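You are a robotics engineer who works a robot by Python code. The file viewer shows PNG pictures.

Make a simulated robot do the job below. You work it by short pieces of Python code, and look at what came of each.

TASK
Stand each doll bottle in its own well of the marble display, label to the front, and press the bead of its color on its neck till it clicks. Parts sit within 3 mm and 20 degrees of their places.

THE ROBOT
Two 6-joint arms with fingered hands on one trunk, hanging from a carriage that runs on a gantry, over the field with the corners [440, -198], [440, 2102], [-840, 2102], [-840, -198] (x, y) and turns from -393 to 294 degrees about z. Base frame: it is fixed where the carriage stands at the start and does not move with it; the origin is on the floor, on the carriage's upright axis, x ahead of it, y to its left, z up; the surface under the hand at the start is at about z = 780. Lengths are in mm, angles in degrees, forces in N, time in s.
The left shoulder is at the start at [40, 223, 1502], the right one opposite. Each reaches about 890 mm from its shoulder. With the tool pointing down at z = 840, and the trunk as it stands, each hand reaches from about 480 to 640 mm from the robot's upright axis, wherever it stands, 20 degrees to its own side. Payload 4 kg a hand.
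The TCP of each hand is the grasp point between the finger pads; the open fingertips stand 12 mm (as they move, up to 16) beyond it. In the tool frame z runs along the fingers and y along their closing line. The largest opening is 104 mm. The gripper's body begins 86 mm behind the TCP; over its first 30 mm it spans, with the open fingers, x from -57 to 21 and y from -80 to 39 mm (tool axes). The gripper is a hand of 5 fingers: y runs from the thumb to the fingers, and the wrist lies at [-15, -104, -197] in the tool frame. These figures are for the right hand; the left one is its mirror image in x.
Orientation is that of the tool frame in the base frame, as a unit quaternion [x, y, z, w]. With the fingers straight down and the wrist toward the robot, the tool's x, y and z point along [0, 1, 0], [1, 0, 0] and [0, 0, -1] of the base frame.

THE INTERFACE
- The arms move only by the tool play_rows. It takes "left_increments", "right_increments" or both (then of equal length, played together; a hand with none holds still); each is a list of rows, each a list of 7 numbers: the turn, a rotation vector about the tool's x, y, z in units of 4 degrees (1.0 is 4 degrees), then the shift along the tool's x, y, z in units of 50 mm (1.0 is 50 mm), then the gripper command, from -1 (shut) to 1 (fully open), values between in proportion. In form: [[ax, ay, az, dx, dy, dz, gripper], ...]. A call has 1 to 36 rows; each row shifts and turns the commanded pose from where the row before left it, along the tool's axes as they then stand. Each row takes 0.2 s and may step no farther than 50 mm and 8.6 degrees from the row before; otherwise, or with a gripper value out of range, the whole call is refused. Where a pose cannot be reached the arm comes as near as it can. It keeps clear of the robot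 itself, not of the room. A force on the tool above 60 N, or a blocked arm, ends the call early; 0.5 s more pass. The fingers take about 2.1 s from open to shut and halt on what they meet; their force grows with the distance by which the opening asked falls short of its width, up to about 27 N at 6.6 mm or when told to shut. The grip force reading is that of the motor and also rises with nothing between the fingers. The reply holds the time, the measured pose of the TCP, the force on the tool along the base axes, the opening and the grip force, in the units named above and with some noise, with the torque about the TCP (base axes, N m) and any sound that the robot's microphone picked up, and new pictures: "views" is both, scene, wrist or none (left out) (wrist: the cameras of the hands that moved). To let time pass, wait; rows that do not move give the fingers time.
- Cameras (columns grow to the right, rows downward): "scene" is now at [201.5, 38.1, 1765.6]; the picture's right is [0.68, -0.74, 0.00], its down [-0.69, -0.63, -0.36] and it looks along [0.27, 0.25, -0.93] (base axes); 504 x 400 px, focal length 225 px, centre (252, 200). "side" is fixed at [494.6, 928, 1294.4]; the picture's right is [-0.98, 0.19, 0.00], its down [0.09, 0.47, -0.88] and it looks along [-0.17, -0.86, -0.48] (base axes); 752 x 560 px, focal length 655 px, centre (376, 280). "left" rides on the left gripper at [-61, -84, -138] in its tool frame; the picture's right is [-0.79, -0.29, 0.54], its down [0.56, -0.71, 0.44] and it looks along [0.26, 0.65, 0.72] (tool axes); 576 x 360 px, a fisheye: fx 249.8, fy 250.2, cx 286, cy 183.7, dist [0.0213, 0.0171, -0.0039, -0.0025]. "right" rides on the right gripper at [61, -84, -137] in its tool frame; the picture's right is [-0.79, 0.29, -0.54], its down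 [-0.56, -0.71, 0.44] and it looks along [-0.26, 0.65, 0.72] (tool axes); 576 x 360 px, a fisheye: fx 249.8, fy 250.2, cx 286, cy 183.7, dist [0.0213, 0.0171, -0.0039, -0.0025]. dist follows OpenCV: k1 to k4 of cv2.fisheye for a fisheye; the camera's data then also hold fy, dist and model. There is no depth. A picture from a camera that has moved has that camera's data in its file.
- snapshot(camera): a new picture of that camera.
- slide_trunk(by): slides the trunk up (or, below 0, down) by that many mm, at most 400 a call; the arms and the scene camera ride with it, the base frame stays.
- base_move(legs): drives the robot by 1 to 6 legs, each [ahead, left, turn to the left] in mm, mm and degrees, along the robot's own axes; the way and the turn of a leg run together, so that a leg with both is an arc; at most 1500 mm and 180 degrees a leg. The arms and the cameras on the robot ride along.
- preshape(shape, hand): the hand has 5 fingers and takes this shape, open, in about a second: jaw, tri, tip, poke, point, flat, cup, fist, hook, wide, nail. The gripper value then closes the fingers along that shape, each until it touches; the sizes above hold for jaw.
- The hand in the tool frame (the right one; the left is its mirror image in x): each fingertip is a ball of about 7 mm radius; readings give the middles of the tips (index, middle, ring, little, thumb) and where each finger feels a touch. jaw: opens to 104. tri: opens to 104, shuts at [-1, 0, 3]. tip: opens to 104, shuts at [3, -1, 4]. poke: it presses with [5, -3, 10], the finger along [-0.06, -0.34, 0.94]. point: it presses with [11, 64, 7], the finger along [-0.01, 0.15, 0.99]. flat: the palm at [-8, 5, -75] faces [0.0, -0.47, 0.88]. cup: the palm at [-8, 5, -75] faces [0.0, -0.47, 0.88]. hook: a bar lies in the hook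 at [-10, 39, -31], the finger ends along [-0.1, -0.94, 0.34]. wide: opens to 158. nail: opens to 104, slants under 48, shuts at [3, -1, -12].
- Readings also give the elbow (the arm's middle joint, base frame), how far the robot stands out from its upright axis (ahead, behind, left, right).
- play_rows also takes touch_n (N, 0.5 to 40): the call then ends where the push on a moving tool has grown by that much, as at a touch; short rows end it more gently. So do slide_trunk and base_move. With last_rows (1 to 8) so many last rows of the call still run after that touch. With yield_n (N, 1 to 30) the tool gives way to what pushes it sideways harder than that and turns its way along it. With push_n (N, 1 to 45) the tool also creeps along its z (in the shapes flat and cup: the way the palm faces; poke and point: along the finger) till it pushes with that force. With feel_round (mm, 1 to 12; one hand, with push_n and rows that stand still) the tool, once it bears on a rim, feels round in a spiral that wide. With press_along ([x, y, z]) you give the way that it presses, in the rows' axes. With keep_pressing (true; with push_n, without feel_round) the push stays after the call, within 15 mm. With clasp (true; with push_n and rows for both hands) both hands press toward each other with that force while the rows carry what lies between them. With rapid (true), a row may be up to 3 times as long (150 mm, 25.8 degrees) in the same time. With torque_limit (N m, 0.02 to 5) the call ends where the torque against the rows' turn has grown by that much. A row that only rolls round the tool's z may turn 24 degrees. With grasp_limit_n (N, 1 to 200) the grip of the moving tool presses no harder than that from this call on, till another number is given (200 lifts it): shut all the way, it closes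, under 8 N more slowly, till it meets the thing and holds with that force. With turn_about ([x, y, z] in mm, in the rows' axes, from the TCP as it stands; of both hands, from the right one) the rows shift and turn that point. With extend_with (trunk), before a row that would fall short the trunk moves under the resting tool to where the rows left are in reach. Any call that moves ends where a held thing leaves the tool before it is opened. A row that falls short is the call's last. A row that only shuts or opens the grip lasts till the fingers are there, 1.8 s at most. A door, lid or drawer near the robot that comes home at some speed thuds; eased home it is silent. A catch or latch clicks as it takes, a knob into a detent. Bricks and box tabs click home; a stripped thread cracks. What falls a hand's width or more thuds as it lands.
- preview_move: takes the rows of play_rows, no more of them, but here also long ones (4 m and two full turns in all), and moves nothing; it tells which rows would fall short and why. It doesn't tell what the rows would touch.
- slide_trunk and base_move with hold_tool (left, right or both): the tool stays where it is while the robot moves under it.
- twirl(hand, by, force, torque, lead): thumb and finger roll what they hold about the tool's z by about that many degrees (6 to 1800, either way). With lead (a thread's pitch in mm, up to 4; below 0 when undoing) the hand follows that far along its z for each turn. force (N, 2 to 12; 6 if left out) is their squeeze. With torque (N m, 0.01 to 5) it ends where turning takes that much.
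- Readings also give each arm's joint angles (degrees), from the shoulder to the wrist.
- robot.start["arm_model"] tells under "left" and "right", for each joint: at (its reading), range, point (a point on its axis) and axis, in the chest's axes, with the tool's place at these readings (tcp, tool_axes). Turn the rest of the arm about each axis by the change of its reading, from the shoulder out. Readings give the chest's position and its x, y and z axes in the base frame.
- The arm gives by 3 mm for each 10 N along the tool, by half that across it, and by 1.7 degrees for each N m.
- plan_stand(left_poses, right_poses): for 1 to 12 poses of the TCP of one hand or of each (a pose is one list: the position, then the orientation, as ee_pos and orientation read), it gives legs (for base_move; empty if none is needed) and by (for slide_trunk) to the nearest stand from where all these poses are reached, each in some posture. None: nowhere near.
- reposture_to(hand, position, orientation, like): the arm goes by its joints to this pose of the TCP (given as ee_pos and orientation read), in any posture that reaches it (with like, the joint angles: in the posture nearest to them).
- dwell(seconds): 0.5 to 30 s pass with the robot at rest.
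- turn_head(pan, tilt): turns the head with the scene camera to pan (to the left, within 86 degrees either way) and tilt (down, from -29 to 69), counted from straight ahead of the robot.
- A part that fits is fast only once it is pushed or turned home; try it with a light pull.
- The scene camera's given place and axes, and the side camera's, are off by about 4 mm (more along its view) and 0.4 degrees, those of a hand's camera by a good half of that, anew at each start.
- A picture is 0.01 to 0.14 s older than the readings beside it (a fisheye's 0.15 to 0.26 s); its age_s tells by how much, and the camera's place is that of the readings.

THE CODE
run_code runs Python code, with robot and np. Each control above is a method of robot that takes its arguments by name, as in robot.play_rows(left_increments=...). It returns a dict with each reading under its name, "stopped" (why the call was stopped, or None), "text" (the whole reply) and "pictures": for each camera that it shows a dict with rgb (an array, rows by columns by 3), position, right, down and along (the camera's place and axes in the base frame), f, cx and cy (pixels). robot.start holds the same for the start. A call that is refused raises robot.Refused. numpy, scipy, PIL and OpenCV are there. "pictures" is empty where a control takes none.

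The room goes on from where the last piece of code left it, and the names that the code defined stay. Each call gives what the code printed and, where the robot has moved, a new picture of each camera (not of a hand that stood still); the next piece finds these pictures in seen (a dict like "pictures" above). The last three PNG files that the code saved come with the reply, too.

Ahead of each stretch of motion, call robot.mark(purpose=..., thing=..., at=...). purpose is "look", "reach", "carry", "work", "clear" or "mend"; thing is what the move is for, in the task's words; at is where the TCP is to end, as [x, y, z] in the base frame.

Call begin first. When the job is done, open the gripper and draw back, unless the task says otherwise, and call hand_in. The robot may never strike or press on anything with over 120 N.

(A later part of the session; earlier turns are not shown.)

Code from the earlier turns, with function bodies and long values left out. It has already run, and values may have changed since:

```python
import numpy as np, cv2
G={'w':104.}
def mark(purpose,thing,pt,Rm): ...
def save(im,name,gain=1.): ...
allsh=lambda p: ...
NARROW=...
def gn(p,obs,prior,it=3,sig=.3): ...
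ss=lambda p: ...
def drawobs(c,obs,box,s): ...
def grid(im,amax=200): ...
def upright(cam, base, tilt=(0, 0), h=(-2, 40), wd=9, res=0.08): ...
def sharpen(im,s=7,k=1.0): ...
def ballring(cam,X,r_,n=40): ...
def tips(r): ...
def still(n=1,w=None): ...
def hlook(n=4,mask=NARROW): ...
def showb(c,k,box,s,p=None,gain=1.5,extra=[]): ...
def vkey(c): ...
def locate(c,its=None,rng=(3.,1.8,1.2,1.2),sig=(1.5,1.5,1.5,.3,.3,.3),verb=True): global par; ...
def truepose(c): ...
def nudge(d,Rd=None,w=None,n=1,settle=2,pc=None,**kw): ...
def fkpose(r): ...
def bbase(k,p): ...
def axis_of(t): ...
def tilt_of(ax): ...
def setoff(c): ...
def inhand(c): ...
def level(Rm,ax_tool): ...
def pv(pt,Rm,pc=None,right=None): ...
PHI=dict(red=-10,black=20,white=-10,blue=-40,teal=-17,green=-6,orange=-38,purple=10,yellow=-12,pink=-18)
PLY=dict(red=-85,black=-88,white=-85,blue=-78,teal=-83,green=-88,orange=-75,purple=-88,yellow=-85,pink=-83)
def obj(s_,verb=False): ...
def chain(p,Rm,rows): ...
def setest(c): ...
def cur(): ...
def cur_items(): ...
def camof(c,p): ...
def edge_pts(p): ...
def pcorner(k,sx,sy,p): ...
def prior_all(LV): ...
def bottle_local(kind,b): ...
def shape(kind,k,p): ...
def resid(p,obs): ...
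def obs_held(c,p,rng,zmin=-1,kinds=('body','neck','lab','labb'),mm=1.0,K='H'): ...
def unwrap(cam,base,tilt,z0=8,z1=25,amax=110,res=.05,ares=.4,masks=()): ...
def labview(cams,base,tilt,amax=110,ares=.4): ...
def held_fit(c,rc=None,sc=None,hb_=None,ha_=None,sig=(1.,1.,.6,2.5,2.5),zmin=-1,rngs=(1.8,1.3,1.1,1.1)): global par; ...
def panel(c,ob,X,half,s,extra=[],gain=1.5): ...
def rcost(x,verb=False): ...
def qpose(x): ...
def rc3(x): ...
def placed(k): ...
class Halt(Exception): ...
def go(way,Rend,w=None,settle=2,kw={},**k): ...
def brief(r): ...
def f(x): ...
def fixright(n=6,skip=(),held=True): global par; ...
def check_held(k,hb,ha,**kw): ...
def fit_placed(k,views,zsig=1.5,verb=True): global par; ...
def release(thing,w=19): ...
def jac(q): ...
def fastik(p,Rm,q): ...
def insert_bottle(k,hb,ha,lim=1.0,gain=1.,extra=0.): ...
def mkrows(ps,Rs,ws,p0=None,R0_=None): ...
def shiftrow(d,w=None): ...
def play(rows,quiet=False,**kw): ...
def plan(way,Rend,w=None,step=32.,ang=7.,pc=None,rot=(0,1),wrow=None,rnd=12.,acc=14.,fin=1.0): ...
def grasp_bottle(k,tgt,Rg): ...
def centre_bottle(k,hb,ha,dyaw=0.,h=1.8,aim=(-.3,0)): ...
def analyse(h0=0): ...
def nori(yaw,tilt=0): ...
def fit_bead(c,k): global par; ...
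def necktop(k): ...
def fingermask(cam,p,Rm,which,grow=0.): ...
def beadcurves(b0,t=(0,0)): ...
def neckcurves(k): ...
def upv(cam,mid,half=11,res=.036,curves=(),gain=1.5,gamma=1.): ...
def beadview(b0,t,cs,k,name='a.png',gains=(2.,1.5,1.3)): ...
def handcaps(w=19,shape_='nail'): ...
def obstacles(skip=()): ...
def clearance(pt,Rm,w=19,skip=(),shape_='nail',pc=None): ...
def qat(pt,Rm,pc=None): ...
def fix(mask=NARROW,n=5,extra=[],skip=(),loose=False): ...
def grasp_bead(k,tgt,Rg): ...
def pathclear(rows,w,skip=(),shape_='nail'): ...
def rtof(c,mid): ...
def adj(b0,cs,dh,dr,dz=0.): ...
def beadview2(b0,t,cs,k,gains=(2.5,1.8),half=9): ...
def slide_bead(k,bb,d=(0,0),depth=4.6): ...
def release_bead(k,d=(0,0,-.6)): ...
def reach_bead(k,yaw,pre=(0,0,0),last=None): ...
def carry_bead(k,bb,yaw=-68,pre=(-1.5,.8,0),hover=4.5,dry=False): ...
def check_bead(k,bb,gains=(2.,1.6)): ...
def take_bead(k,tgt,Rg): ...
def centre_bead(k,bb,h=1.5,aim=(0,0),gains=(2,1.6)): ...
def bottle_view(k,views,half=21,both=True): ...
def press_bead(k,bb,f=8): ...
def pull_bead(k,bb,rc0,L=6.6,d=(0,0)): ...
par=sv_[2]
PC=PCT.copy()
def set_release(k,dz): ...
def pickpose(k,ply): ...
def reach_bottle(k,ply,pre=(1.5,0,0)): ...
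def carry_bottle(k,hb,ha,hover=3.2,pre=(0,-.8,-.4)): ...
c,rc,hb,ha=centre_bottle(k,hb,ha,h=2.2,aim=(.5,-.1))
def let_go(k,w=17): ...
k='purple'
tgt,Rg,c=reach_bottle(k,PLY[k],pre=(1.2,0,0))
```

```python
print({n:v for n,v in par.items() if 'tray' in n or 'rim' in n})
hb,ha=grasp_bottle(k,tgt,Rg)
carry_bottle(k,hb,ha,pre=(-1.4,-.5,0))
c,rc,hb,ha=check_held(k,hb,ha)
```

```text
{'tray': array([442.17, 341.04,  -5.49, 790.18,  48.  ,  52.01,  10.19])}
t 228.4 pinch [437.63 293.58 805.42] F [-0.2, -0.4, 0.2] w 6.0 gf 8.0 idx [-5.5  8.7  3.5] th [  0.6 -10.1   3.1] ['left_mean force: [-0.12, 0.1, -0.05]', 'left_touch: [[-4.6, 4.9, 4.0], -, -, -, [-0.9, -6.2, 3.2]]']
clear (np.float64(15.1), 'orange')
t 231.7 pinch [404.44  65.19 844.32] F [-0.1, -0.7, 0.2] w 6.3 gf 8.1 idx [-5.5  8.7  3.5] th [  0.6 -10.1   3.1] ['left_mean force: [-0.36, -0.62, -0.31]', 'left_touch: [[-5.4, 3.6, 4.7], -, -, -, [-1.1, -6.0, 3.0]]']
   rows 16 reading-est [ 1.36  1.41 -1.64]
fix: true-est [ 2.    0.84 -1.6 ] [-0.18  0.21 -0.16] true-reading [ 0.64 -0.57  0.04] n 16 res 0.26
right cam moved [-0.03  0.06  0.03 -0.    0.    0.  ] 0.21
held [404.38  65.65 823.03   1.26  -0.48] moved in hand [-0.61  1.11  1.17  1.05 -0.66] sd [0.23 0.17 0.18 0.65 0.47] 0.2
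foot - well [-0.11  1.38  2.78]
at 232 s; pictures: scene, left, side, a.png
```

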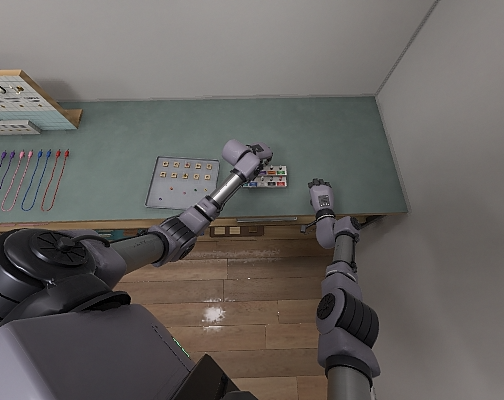

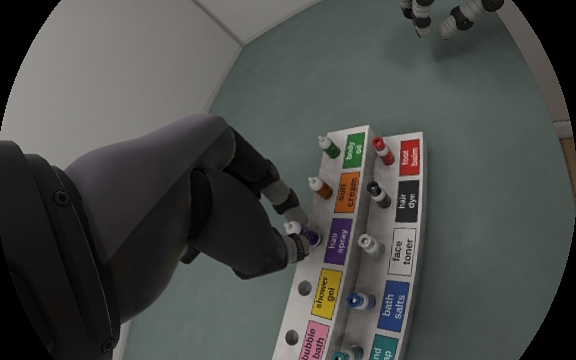

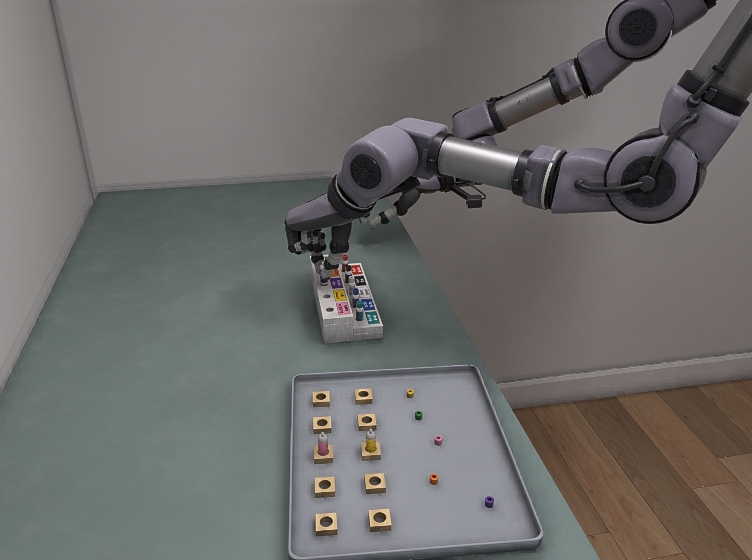

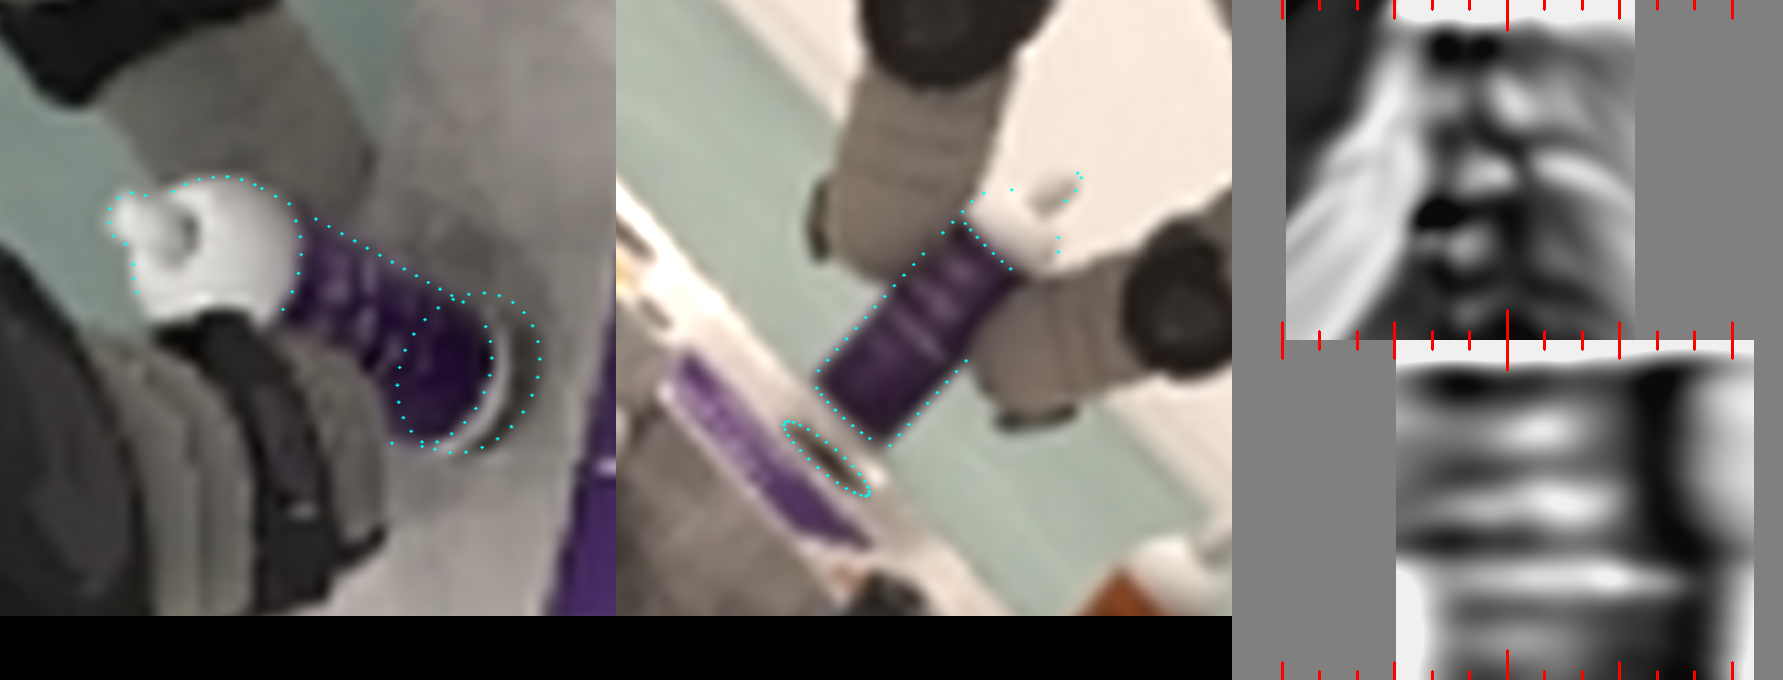

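```python
c,rc,hb,ha=centre_bottle(k,hb,ha,dyaw=-4,h=2.2,aim=(.3,.3))
```

```text
t 232.9 pinch [404.64  63.3  843.95] F [1.0, -0.1, 0.2] w 6.3 gf 8.6 idx [-5.5  8.7  3.5] th [ -0.1 -10.7   2.7] ['left_mean force: [0.01, 0.03, 0.11]', 'left_touch: [[-6.1, 4.9, 4.0], -, -, -, [-0.8, -6.3, 2.5]]']
   rows 5 reading-est [-0.33 -0.44  0.17]
fix: true-est [ 0.04 -0.3   0.3 ] [ 0.32  0.01 -0.29] true-reading [0.37 0.14 0.13] n 16 res 0.26
right cam moved [-0.02  0.02  0.01  0.    0.    0.  ] 0.21
held [404.76  64.44 822.97  -0.09  -0.34] moved in hand [-0.06  0.01  0.22 -0.11 -0.02] sd [0.22 0.17 0.17 0.64 0.49] 0.27
foot - well [0.27 0.16 2.72]
at 233 s; pictures: scene, left, side, a.png
```

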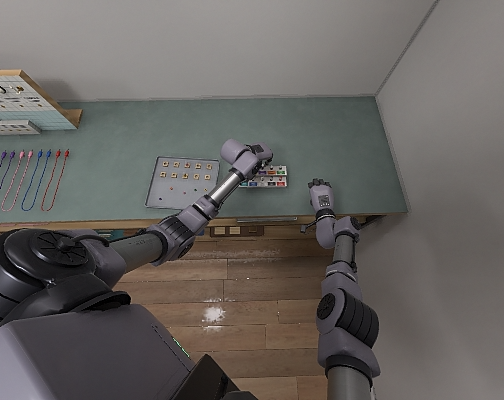

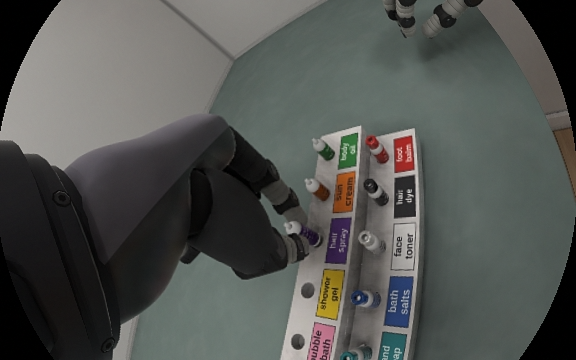

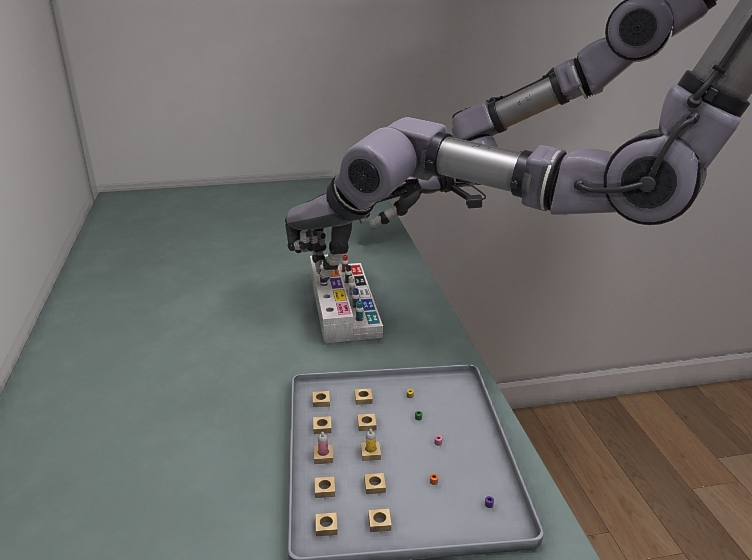

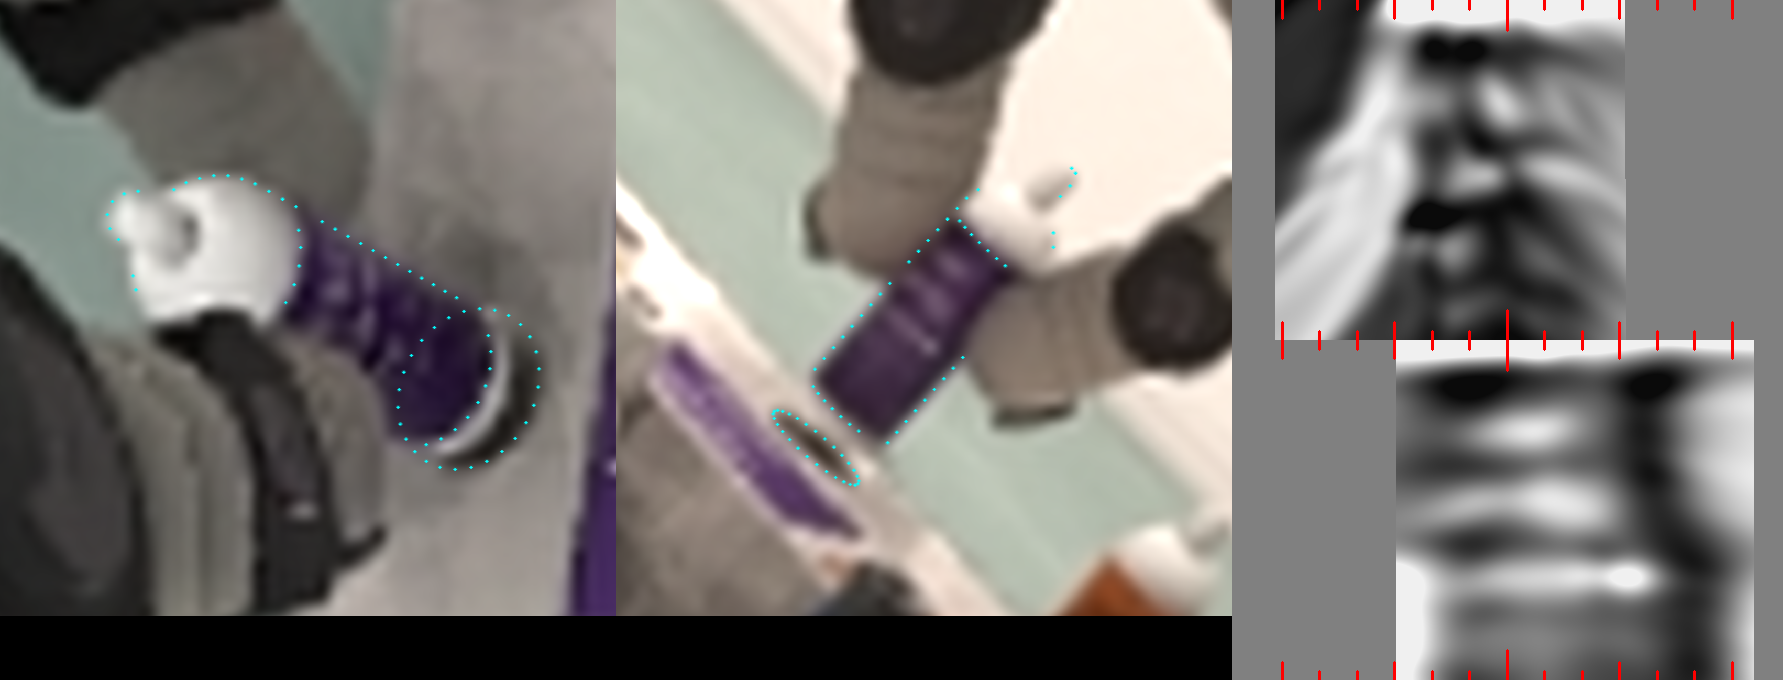

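```python
insert_bottle(k,hb,ha,gain=.5,extra=.1)
let_go(k,16.5)
k='yellow'
tgt,Rg,c=reach_bottle(k,PLY[k],pre=(1.8,.3,0))
```

```text
t 234.7 pinch [404.44  64.   833.05] F [-0.1, 0.2, -0.2] w 5.8 gf 8.0 idx [-5.6  9.7  3.5] th [ -0.1 -10.7   2.7] ['left_touch: [[-5.2, 4.0, 3.8], -, -, -, [-2.2, -5.4, 3.7]]']
fix: true-est [-0.32  0.48  1.04] [-0.02 -0.13  0.07] true-reading [ 0.12 -0.17  0.05] n 16 res 0.3
right cam moved [-0.08 -0.05  0.06 -0.   -0.    0.  ] 0.21
held [404.48  64.48 811.78  -1.77   0.32] moved in hand [ 0.11 -0.34 -0.2  -1.56  0.64] sd [0.55 0.4  0.23 1.28 0.93] 0.15
foot - well [-0.01  0.21 -8.47]
t 236.2 pinch [404.34  64.   833.15] F [0.5, 0.0, 0.4] w 15.3 gf 0.0 idx [-7.2 14.7  3.8] th [ -0.1 -16.8   3.1] ['left_mean force: [-0.01, -0.07, -0.08]']
right cam moved [-0.03  0.01  0.03  0.   -0.    0.  ] 0.21
fix: true-est [-0.    0.03  0.14] [-0.    0.02 -0.02] true-reading [ 0.22 -0.13  0.09] n 19 res 0.32
purple base-well [-0.07 -0.   -9.18] tilt [-0.81 -0.06] sd [0.24 0.22 0.19 0.63 0.52] 0.23
clear [(np.float64(3.1), 'purple')]
t 239.8 pinch [393.66 394.11 811.6 ] F [-0.8, -0.7, 0.1] w 15.3 gf 0.0 idx [-7.2 14.7  3.8] th [ -0.1 -16.8   3.1] ['left_mean force: [-0.41, 0.28, -0.02]']
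   rows 17 reading-est [-3.21 -0.    0.07]
fix: true-est [-2.82 -0.86  0.07] [-0.02 -0.09  0.26] true-reading [ 0.39 -0.86 -0.  ] n 31 res 0.2
pinch - target [-1.01 -0.58  6.06]
at 240 s; pictures: scene, left, side, b.png, c.png
```

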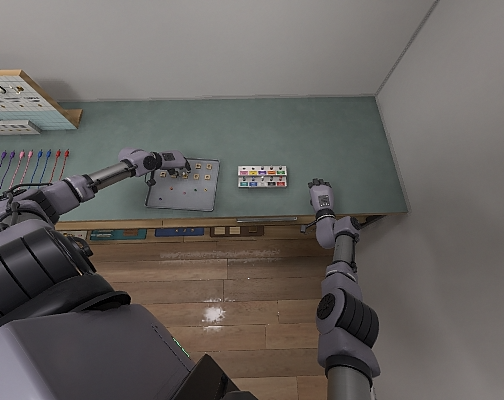

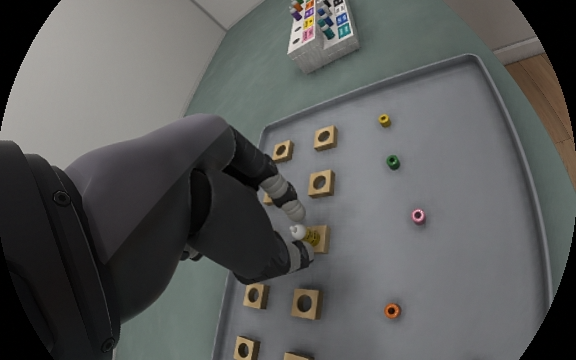

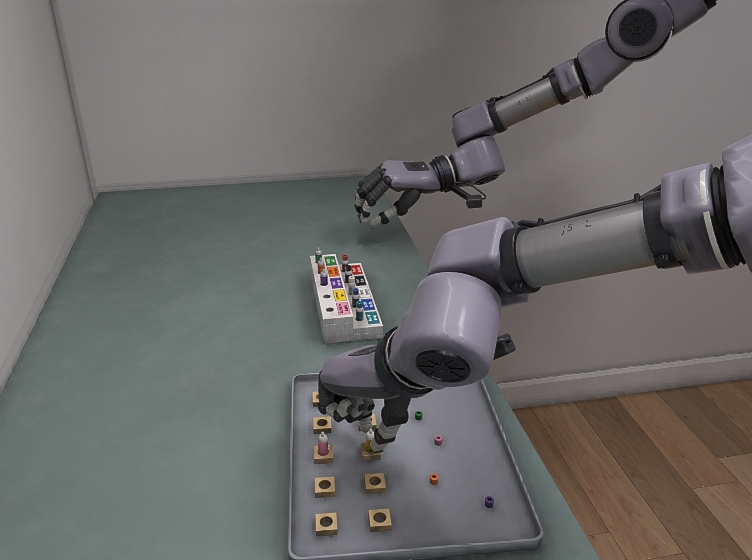

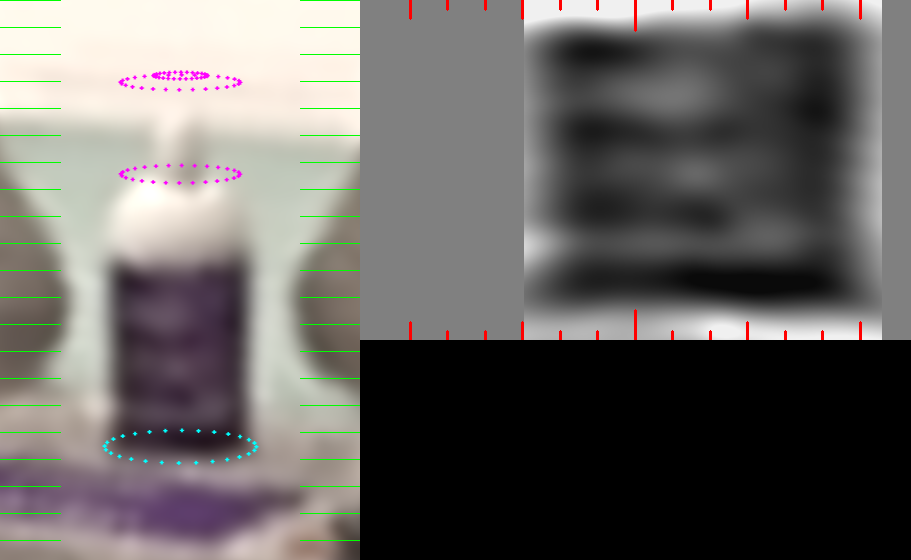

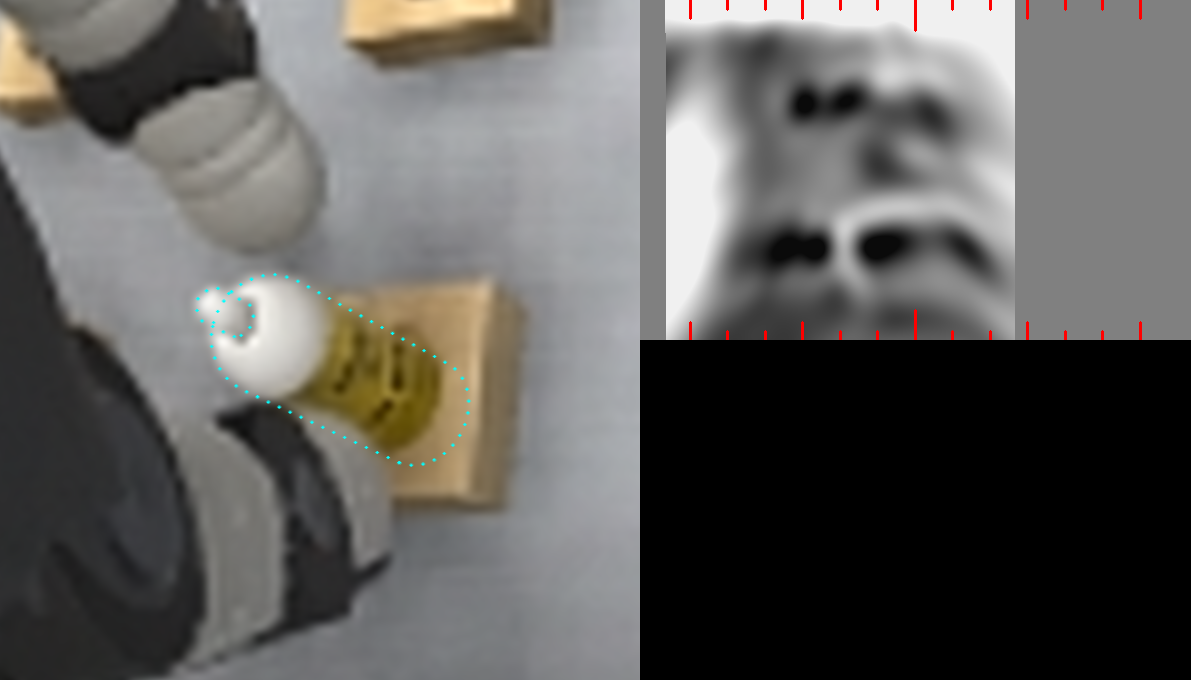

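```python
PHI.update(yellow=-6,pink=-24)
hb,ha=grasp_bottle(k,tgt,Rg)
carry_bottle(k,hb,ha,pre=(-2.0,-1.0,0))
c,rc,hb,ha=check_held(k,hb,ha)
```

```text
t 242.0 pinch [394.72 393.65 805.53] F [-0.2, -0.4, 0.0] w 5.9 gf 7.7 idx [-5.1  8.   4.1] th [  1.7 -10.6   3. ] ['left_mean force: [0.03, -0.08, 0.15]', 'left_touch: [[-5.4, 4.2, 4.1], -, -, -, [-1.5, -6.2, 3.4]]']
clear (np.float64(13.6), 'purple top')
t 245.5 pinch [405.12 102.46 845.41] F [0.4, 0.2, -0.7] w 5.2 gf 7.7 idx [-5.1  8.   4.1] th [ -0.8 -10.8   3.5] ['left_mean force: [0.14, -0.17, -0.18]', 'left_touch: [[-4.7, 3.7, 5.0], -, -, -, [-1.1, -6.0, 3.2]]']
   rows 17 reading-est [ 2.02  1.17 -0.54]
fix: true-est [ 2.33  1.19 -0.46] [-0.14  0.13 -0.21] true-reading [0.31 0.02 0.08] n 19 res 0.31
right cam moved [ 0.03  0.    0.05  0.   -0.    0.01] 0.24
held [404.27 103.87 823.59   0.37  -0.06] moved in hand [-1.07  1.46  0.6   0.24 -0.2 ] sd [0.25 0.22 0.17 0.67 0.61] 0.25
foot - well [-0.81  1.59  3.34]
at 246 s; pictures: scene, left, side, a.png
```

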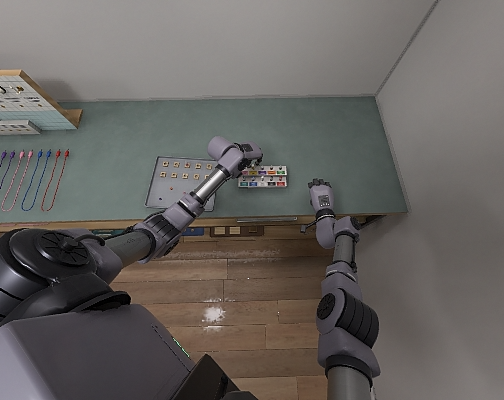

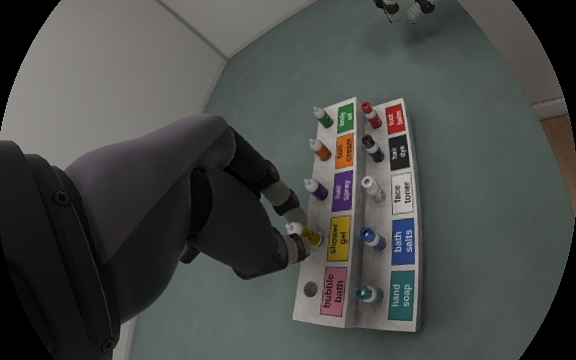

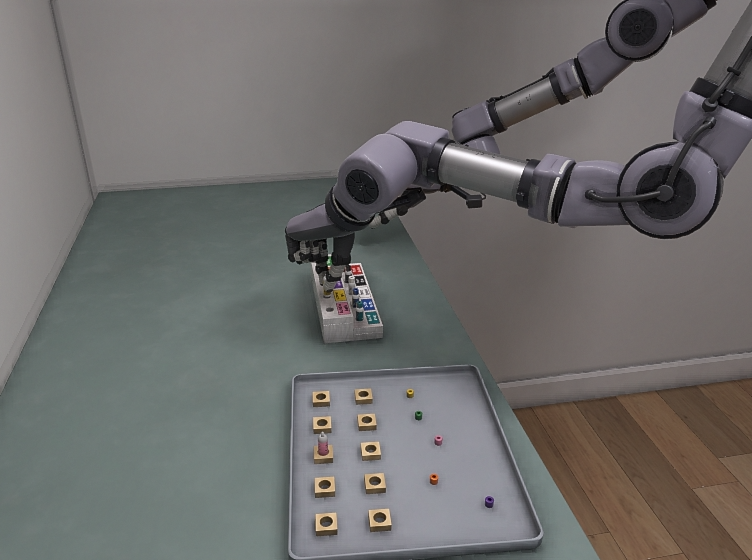

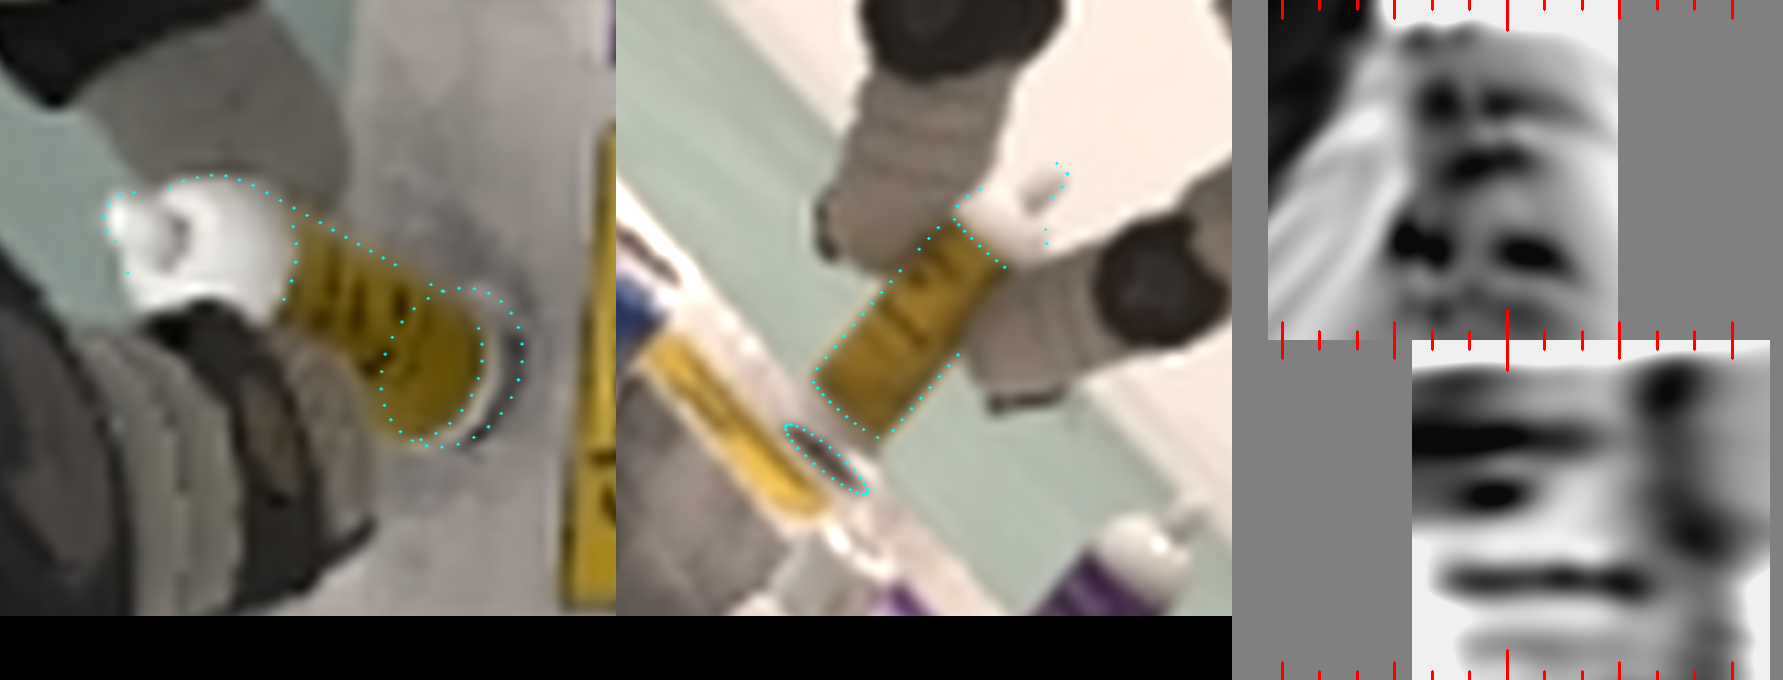

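```python
c,rc,hb,ha=centre_bottle(k,hb,ha,dyaw=5,h=2.2,aim=(.1,.3))
```

```text
t 246.8 pinch [406.34 101.39 844.19] F [-0.4, -0.1, -0.3] w 5.2 gf 7.8 idx [-5.1  8.   4.1] th [ -0.8 -10.8   3.5] ['left_mean force: [-0.04, 0.0, -0.1]', 'left_touch: [[-4.7, 4.5, 3.9], -, -, -, [-0.7, -5.8, 2.8]]']
   rows 6 reading-est [ 0.03  0.09 -0.16]
fix: true-est [ 0.21 -0.7  -0.56] [-0.04  0.    0.13] true-reading [ 0.19 -0.79 -0.4 ] n 19 res 0.33
right cam moved [-0.02  0.06 -0.03  0.01  0.    0.  ] 0.21
held [405.31 101.91 821.97   0.19  -0.  ] moved in hand [-0.08  0.07  0.08  0.18 -0.04] sd [0.22 0.2  0.17 0.6  0.57] 0.28
foot - well [ 0.23 -0.36  1.72]
at 247 s; pictures: scene, left, side, a.png
```

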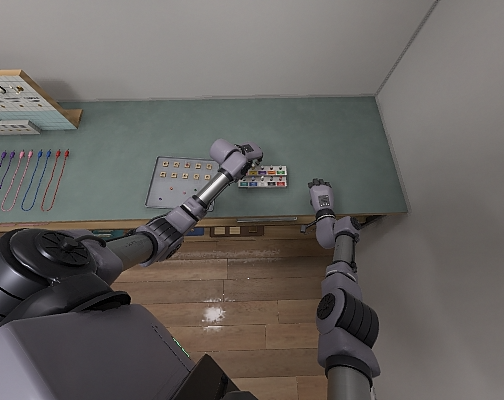

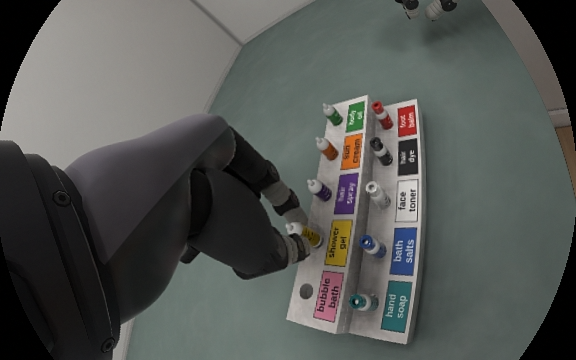

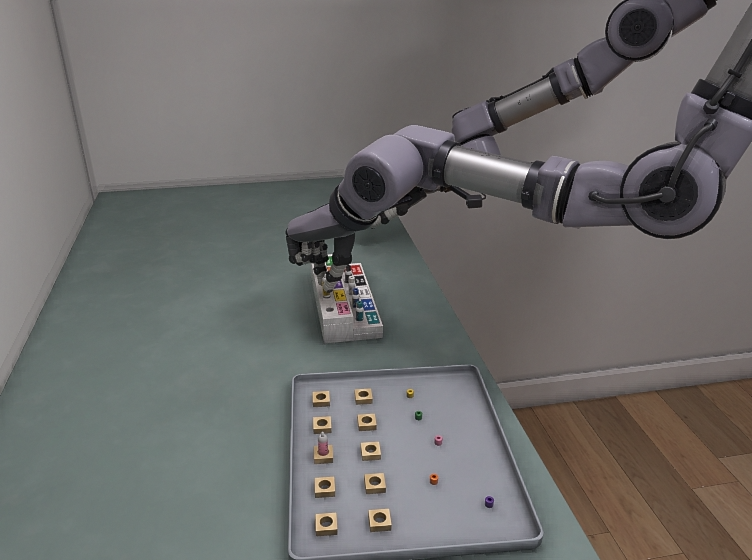

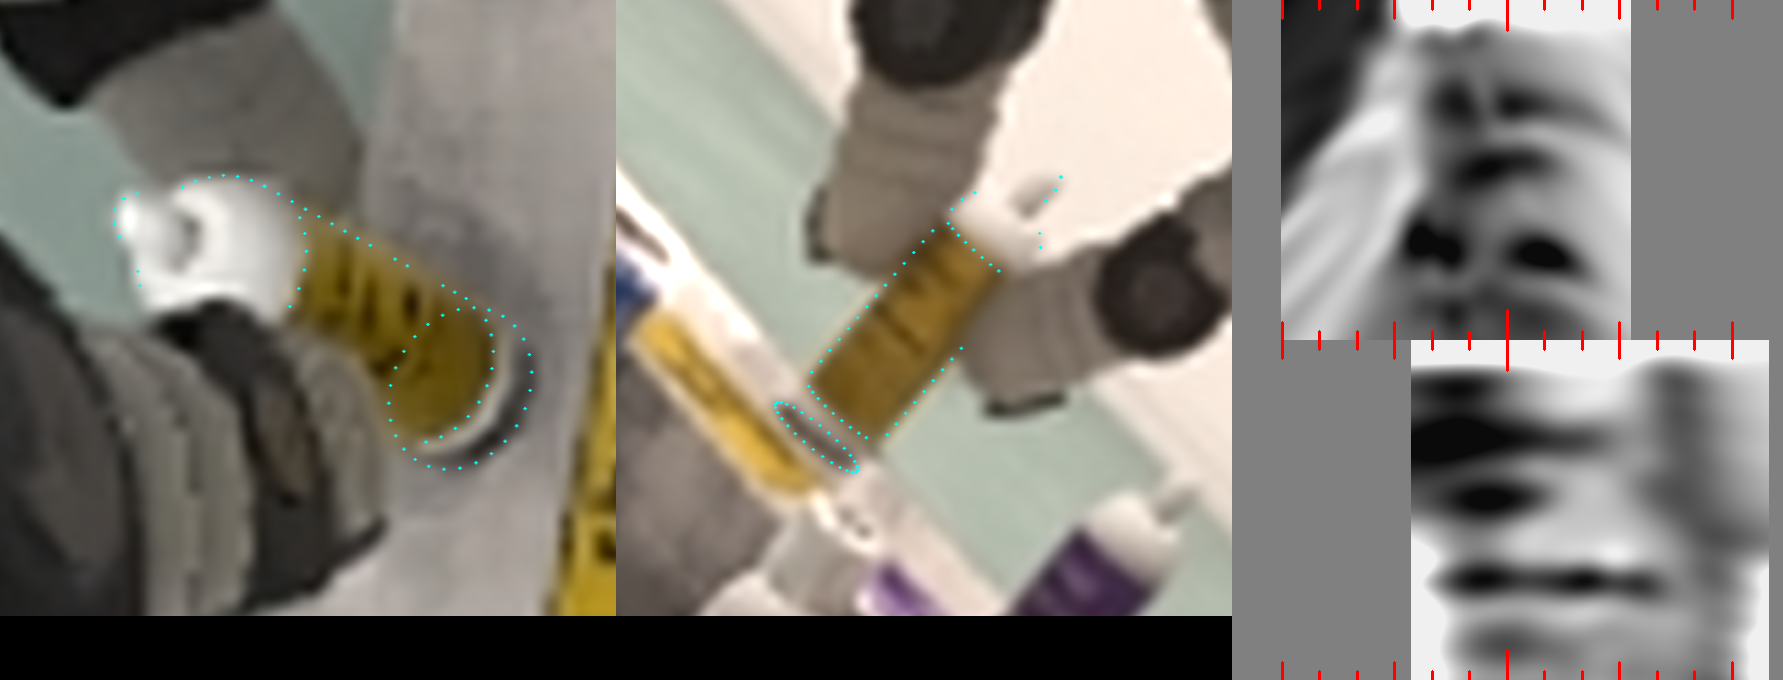

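```python
insert_bottle(k,hb,ha,gain=.3,extra=.3)
let_go(k,16.5)
k='pink'
tgt,Rg,c=reach_bottle(k,PLY[k],pre=(2.2,.5,0))
```

```text
t 248.6 pinch [407.04 101.29 833.79] F [0.1, -0.1, 0.6] w 5.2 gf 7.7 idx [-5.1  8.   4.1] th [ -0.8 -10.8   3.5] ['left_touch: [[-4.9, 4.2, 4.0], -, -, -, [-1.2, -7.1, 3.3]]']
fix: true-est [ 0.64 -0.2   0.27] [0.04 0.08 0.05] true-reading [ 0.06 -0.79 -0.96] n 19 res 0.32
right cam moved [ 0.07 -0.01 -0.02  0.01  0.    0.  ] 0.24
held [406.07 101.97 811.44  -0.63   0.1 ] moved in hand [ 0.22  0.14  0.42 -0.89  0.14] sd [0.57 0.46 0.23 1.32 1.06] 0.3
foot - well [ 0.99 -0.3  -8.81]
t 250.1 pinch [406.93 101.39 833.4 ] F [0.8, 0.0, 0.0] w 15.8 gf 0.0 idx [-7.  14.1  4.1] th [ -0.4 -16.2   3.2] ['left_mean force: [-0.14, 0.03, 0.21]']
right cam moved [0.02 0.03 0.02 0.   0.   0.  ] 0.23
fix: true-est [-0.16  0.14 -0.56] [-0.08  0.01 -0.04] true-reading [-0.   -0.74 -1.11] n 22 res 0.34
yellow base-well [ 0.15 -0.15 -9.31] tilt [ 0.16 -0.32] sd [0.24 0.22 0.24 0.63 0.54] 0.31
clear [(np.float64(1.3), 'yellow')]
Traceback (most recent call last):
  File "code132", line 4, in <module>
    tgt,Rg,c=reach_bottle(k,PLY[k],pre=(2.2,.5,0))
             ~~~~~~~~~~~~^^^^^^^^^^^^^^^^^^^^^^^^^
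  File "code122", line 8, in reach_bottle
    if min(x[0] for x in cl)<2: raise Halt('clearance')
                                ^^^^^^^^^^^^^^^^^^^^^^^
Halt: clearance
at 250 s; pictures: scene, left, side, b.png
```

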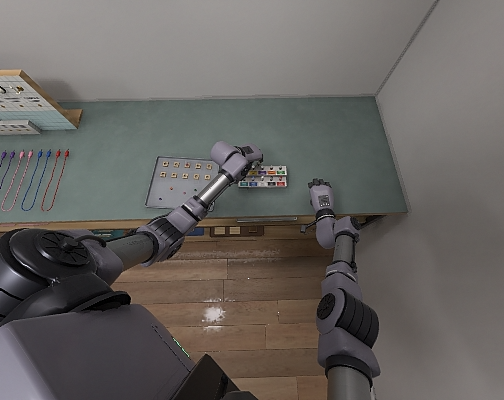

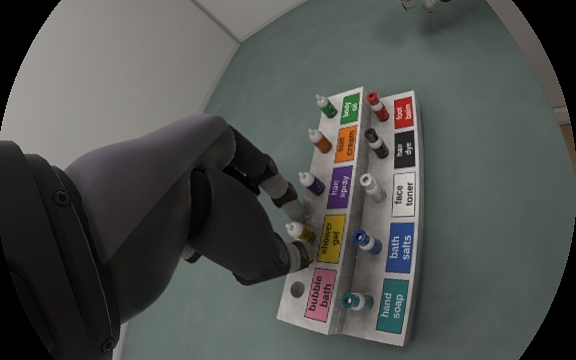

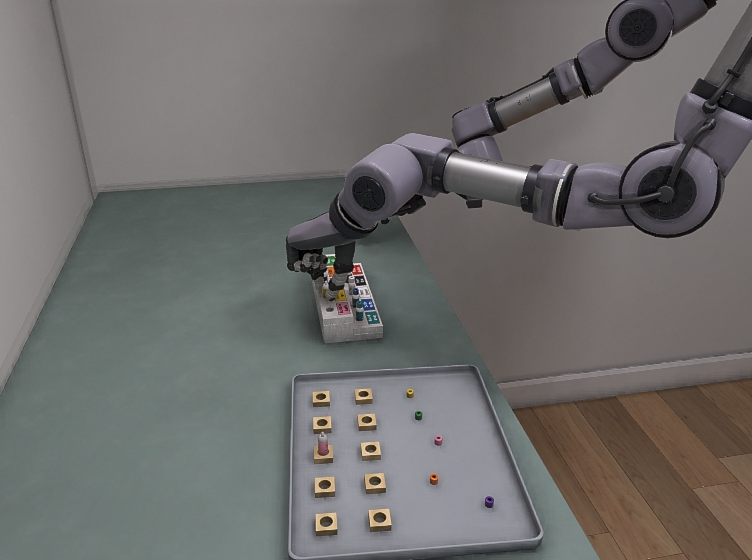

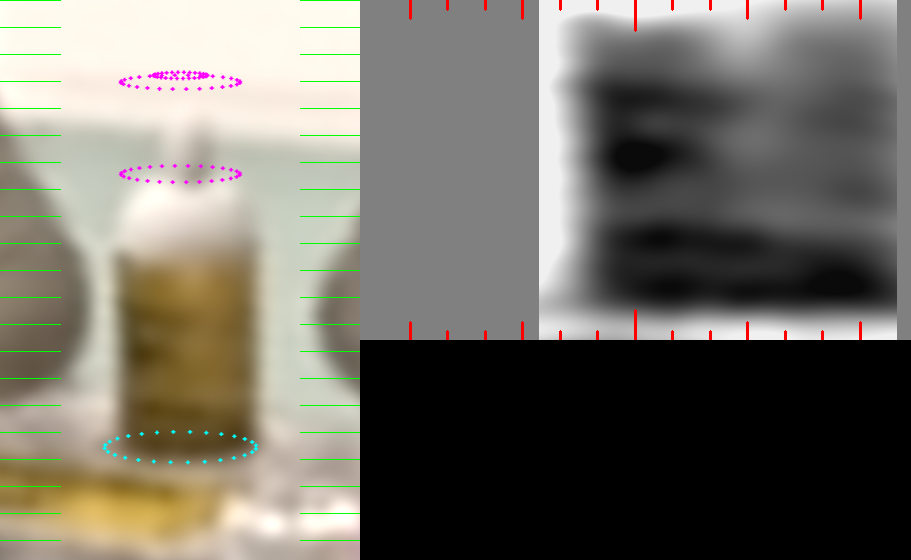

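```python
def reach_bottle(k,ply,pre=(1.5,0,0),off=(0,0)):
    p,Rm=cur(); pc0=p+Rm@PC; tgt,Rg=pickpose(k,ply)
    top=max(pc0[2]+36,850)
    way=[np.r_[pc0[:2]+off,top],np.r_[tgt[:2],850],tgt+[0,0,6]+pre]; kw=dict(rot=(.12,.85),rnd=14,step=45,fin=1.5)
    cl=pathclear(plan(way,Rg,**kw),G['w'],[('bottle',k)],'tip'); print('clear',[x for x in cl if x[0]<7])
    if min(x[0] for x in cl[1:])<2 or cl[0][0]<.5: raise Halt('clearance')
    mark("reach",k+" doll bottle",tgt,Rg)
    r=go(way,Rg,settle=3,**kw)
    c=fix(NARROW,5); print('pinch - target',cur()[0]+cur()[1]@PC-tgt)
    save(np.hstack([showb(c,k,(265,190,345,275),8),np.vstack(labview([camof(c,par)],*bbase(k,par))+[np.zeros((340,551,3),np.uint8)])]),'c.png')
    return tgt,Rg,c
tgt,Rg,c=reach_bottle(k,PLY[k],pre=(2.2,.5,0),off=(-1.5,2.5))
```

```text
clear [(np.float64(0.9), 'yellow')]
t 253.5 pinch [446.88 389.38 811.51] F [-0.1, -0.1, -0.8] w 15.8 gf 0.1 idx [-7.  14.1  4.1] th [ -0.4 -16.2   3.2] ['left_mean force: [-0.21, -0.22, 0.09]']
   rows 16 reading-est [-2.17  0.26 -0.03]
fix: true-est [-3.04 -0.18  0.21] [ 0.34  0.01 -0.21] true-reading [-0.88 -0.44  0.24] n 41 res 0.18
pinch - target [-0.84  0.35  6.21]
at 254 s; pictures: scene, left, side, c.png
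```

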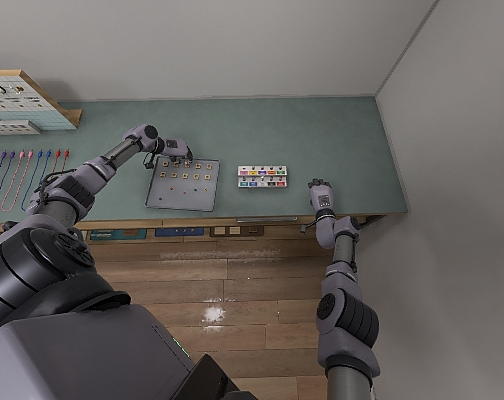

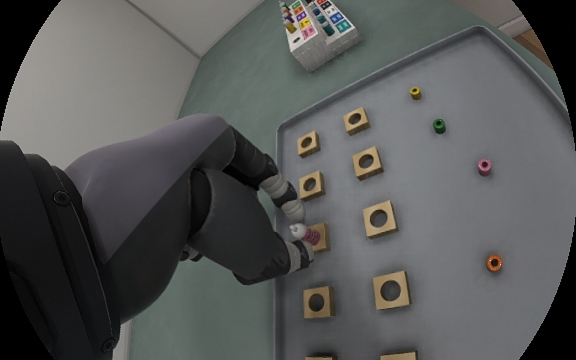

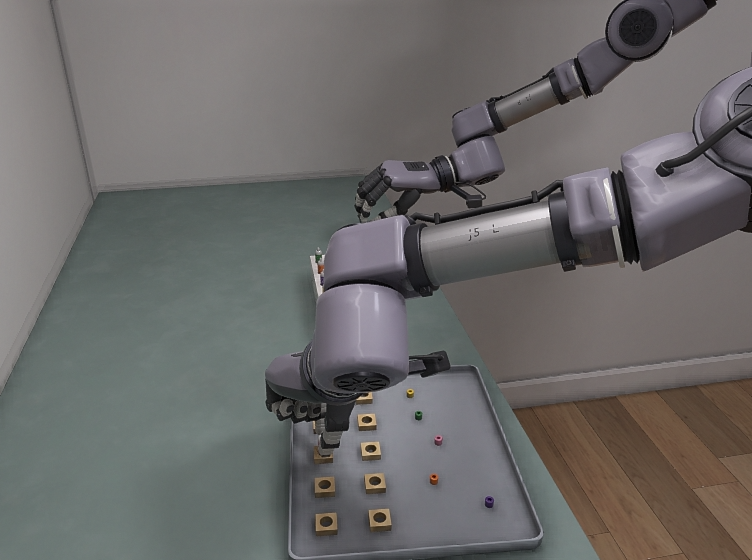

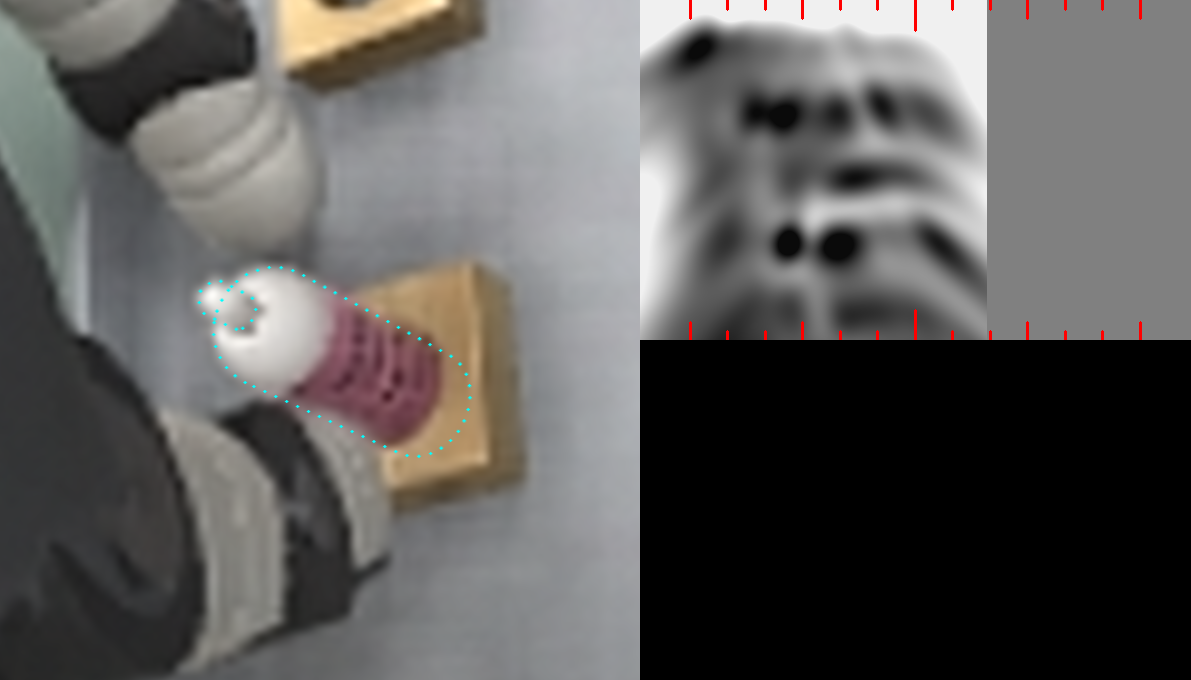

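```python
PHI.update(pink=-27)
hb,ha=grasp_bottle(k,tgt,Rg)
carry_bottle(k,hb,ha,pre=(-1.9,-1.7,-.3))
c,rc,hb,ha=check_held(k,hb,ha)
```

```text
t 255.6 pinch [447.08 388.84 804.31] F [-1.3, 0.0, -0.3] w 6.4 gf 3.7 idx [-6.5  8.2  4.2] th [  0.8 -11.2   2. ] ['left_mean force: [0.08, -0.26, 0.12]', 'left_touch: [[-6.0, 2.4, 3.5], -, -, -, [-1.7, -7.7, 3.8]]']
clear (np.float64(13.4), 'yellow')
t 258.9 pinch [406.65 138.43 846.2 ] F [-0.1, -0.3, -0.7] w 4.8 gf 3.6 idx [-5.9  9.5  5. ] th [  0.3 -12.    3.1] ['left_mean force: [0.04, 0.24, -0.48]', 'left_touch: [[-5.7, 3.9, 4.7], -, -, -, [-2.4, -7.3, 2.9]]']
   rows 16 reading-est [ 2.86 -0.12  0.56]
fix: true-est [ 2.5  -0.04  0.03] [-0.27 -0.11  0.18] true-reading [-0.37  0.07 -0.52] n 21 res 0.28
right cam moved [0.04 0.02 0.01 0.   0.   0.01] 0.25
held [404.28 139.88 822.93   0.64  -1.93] moved in hand [-2.05  1.47 -0.26  0.75 -2.2 ] sd [0.24 0.2  0.19 0.64 0.52] 0.27
foot - well [-1.4  -0.4   2.68]
at 259 s; pictures: scene, left, side, a.png
```

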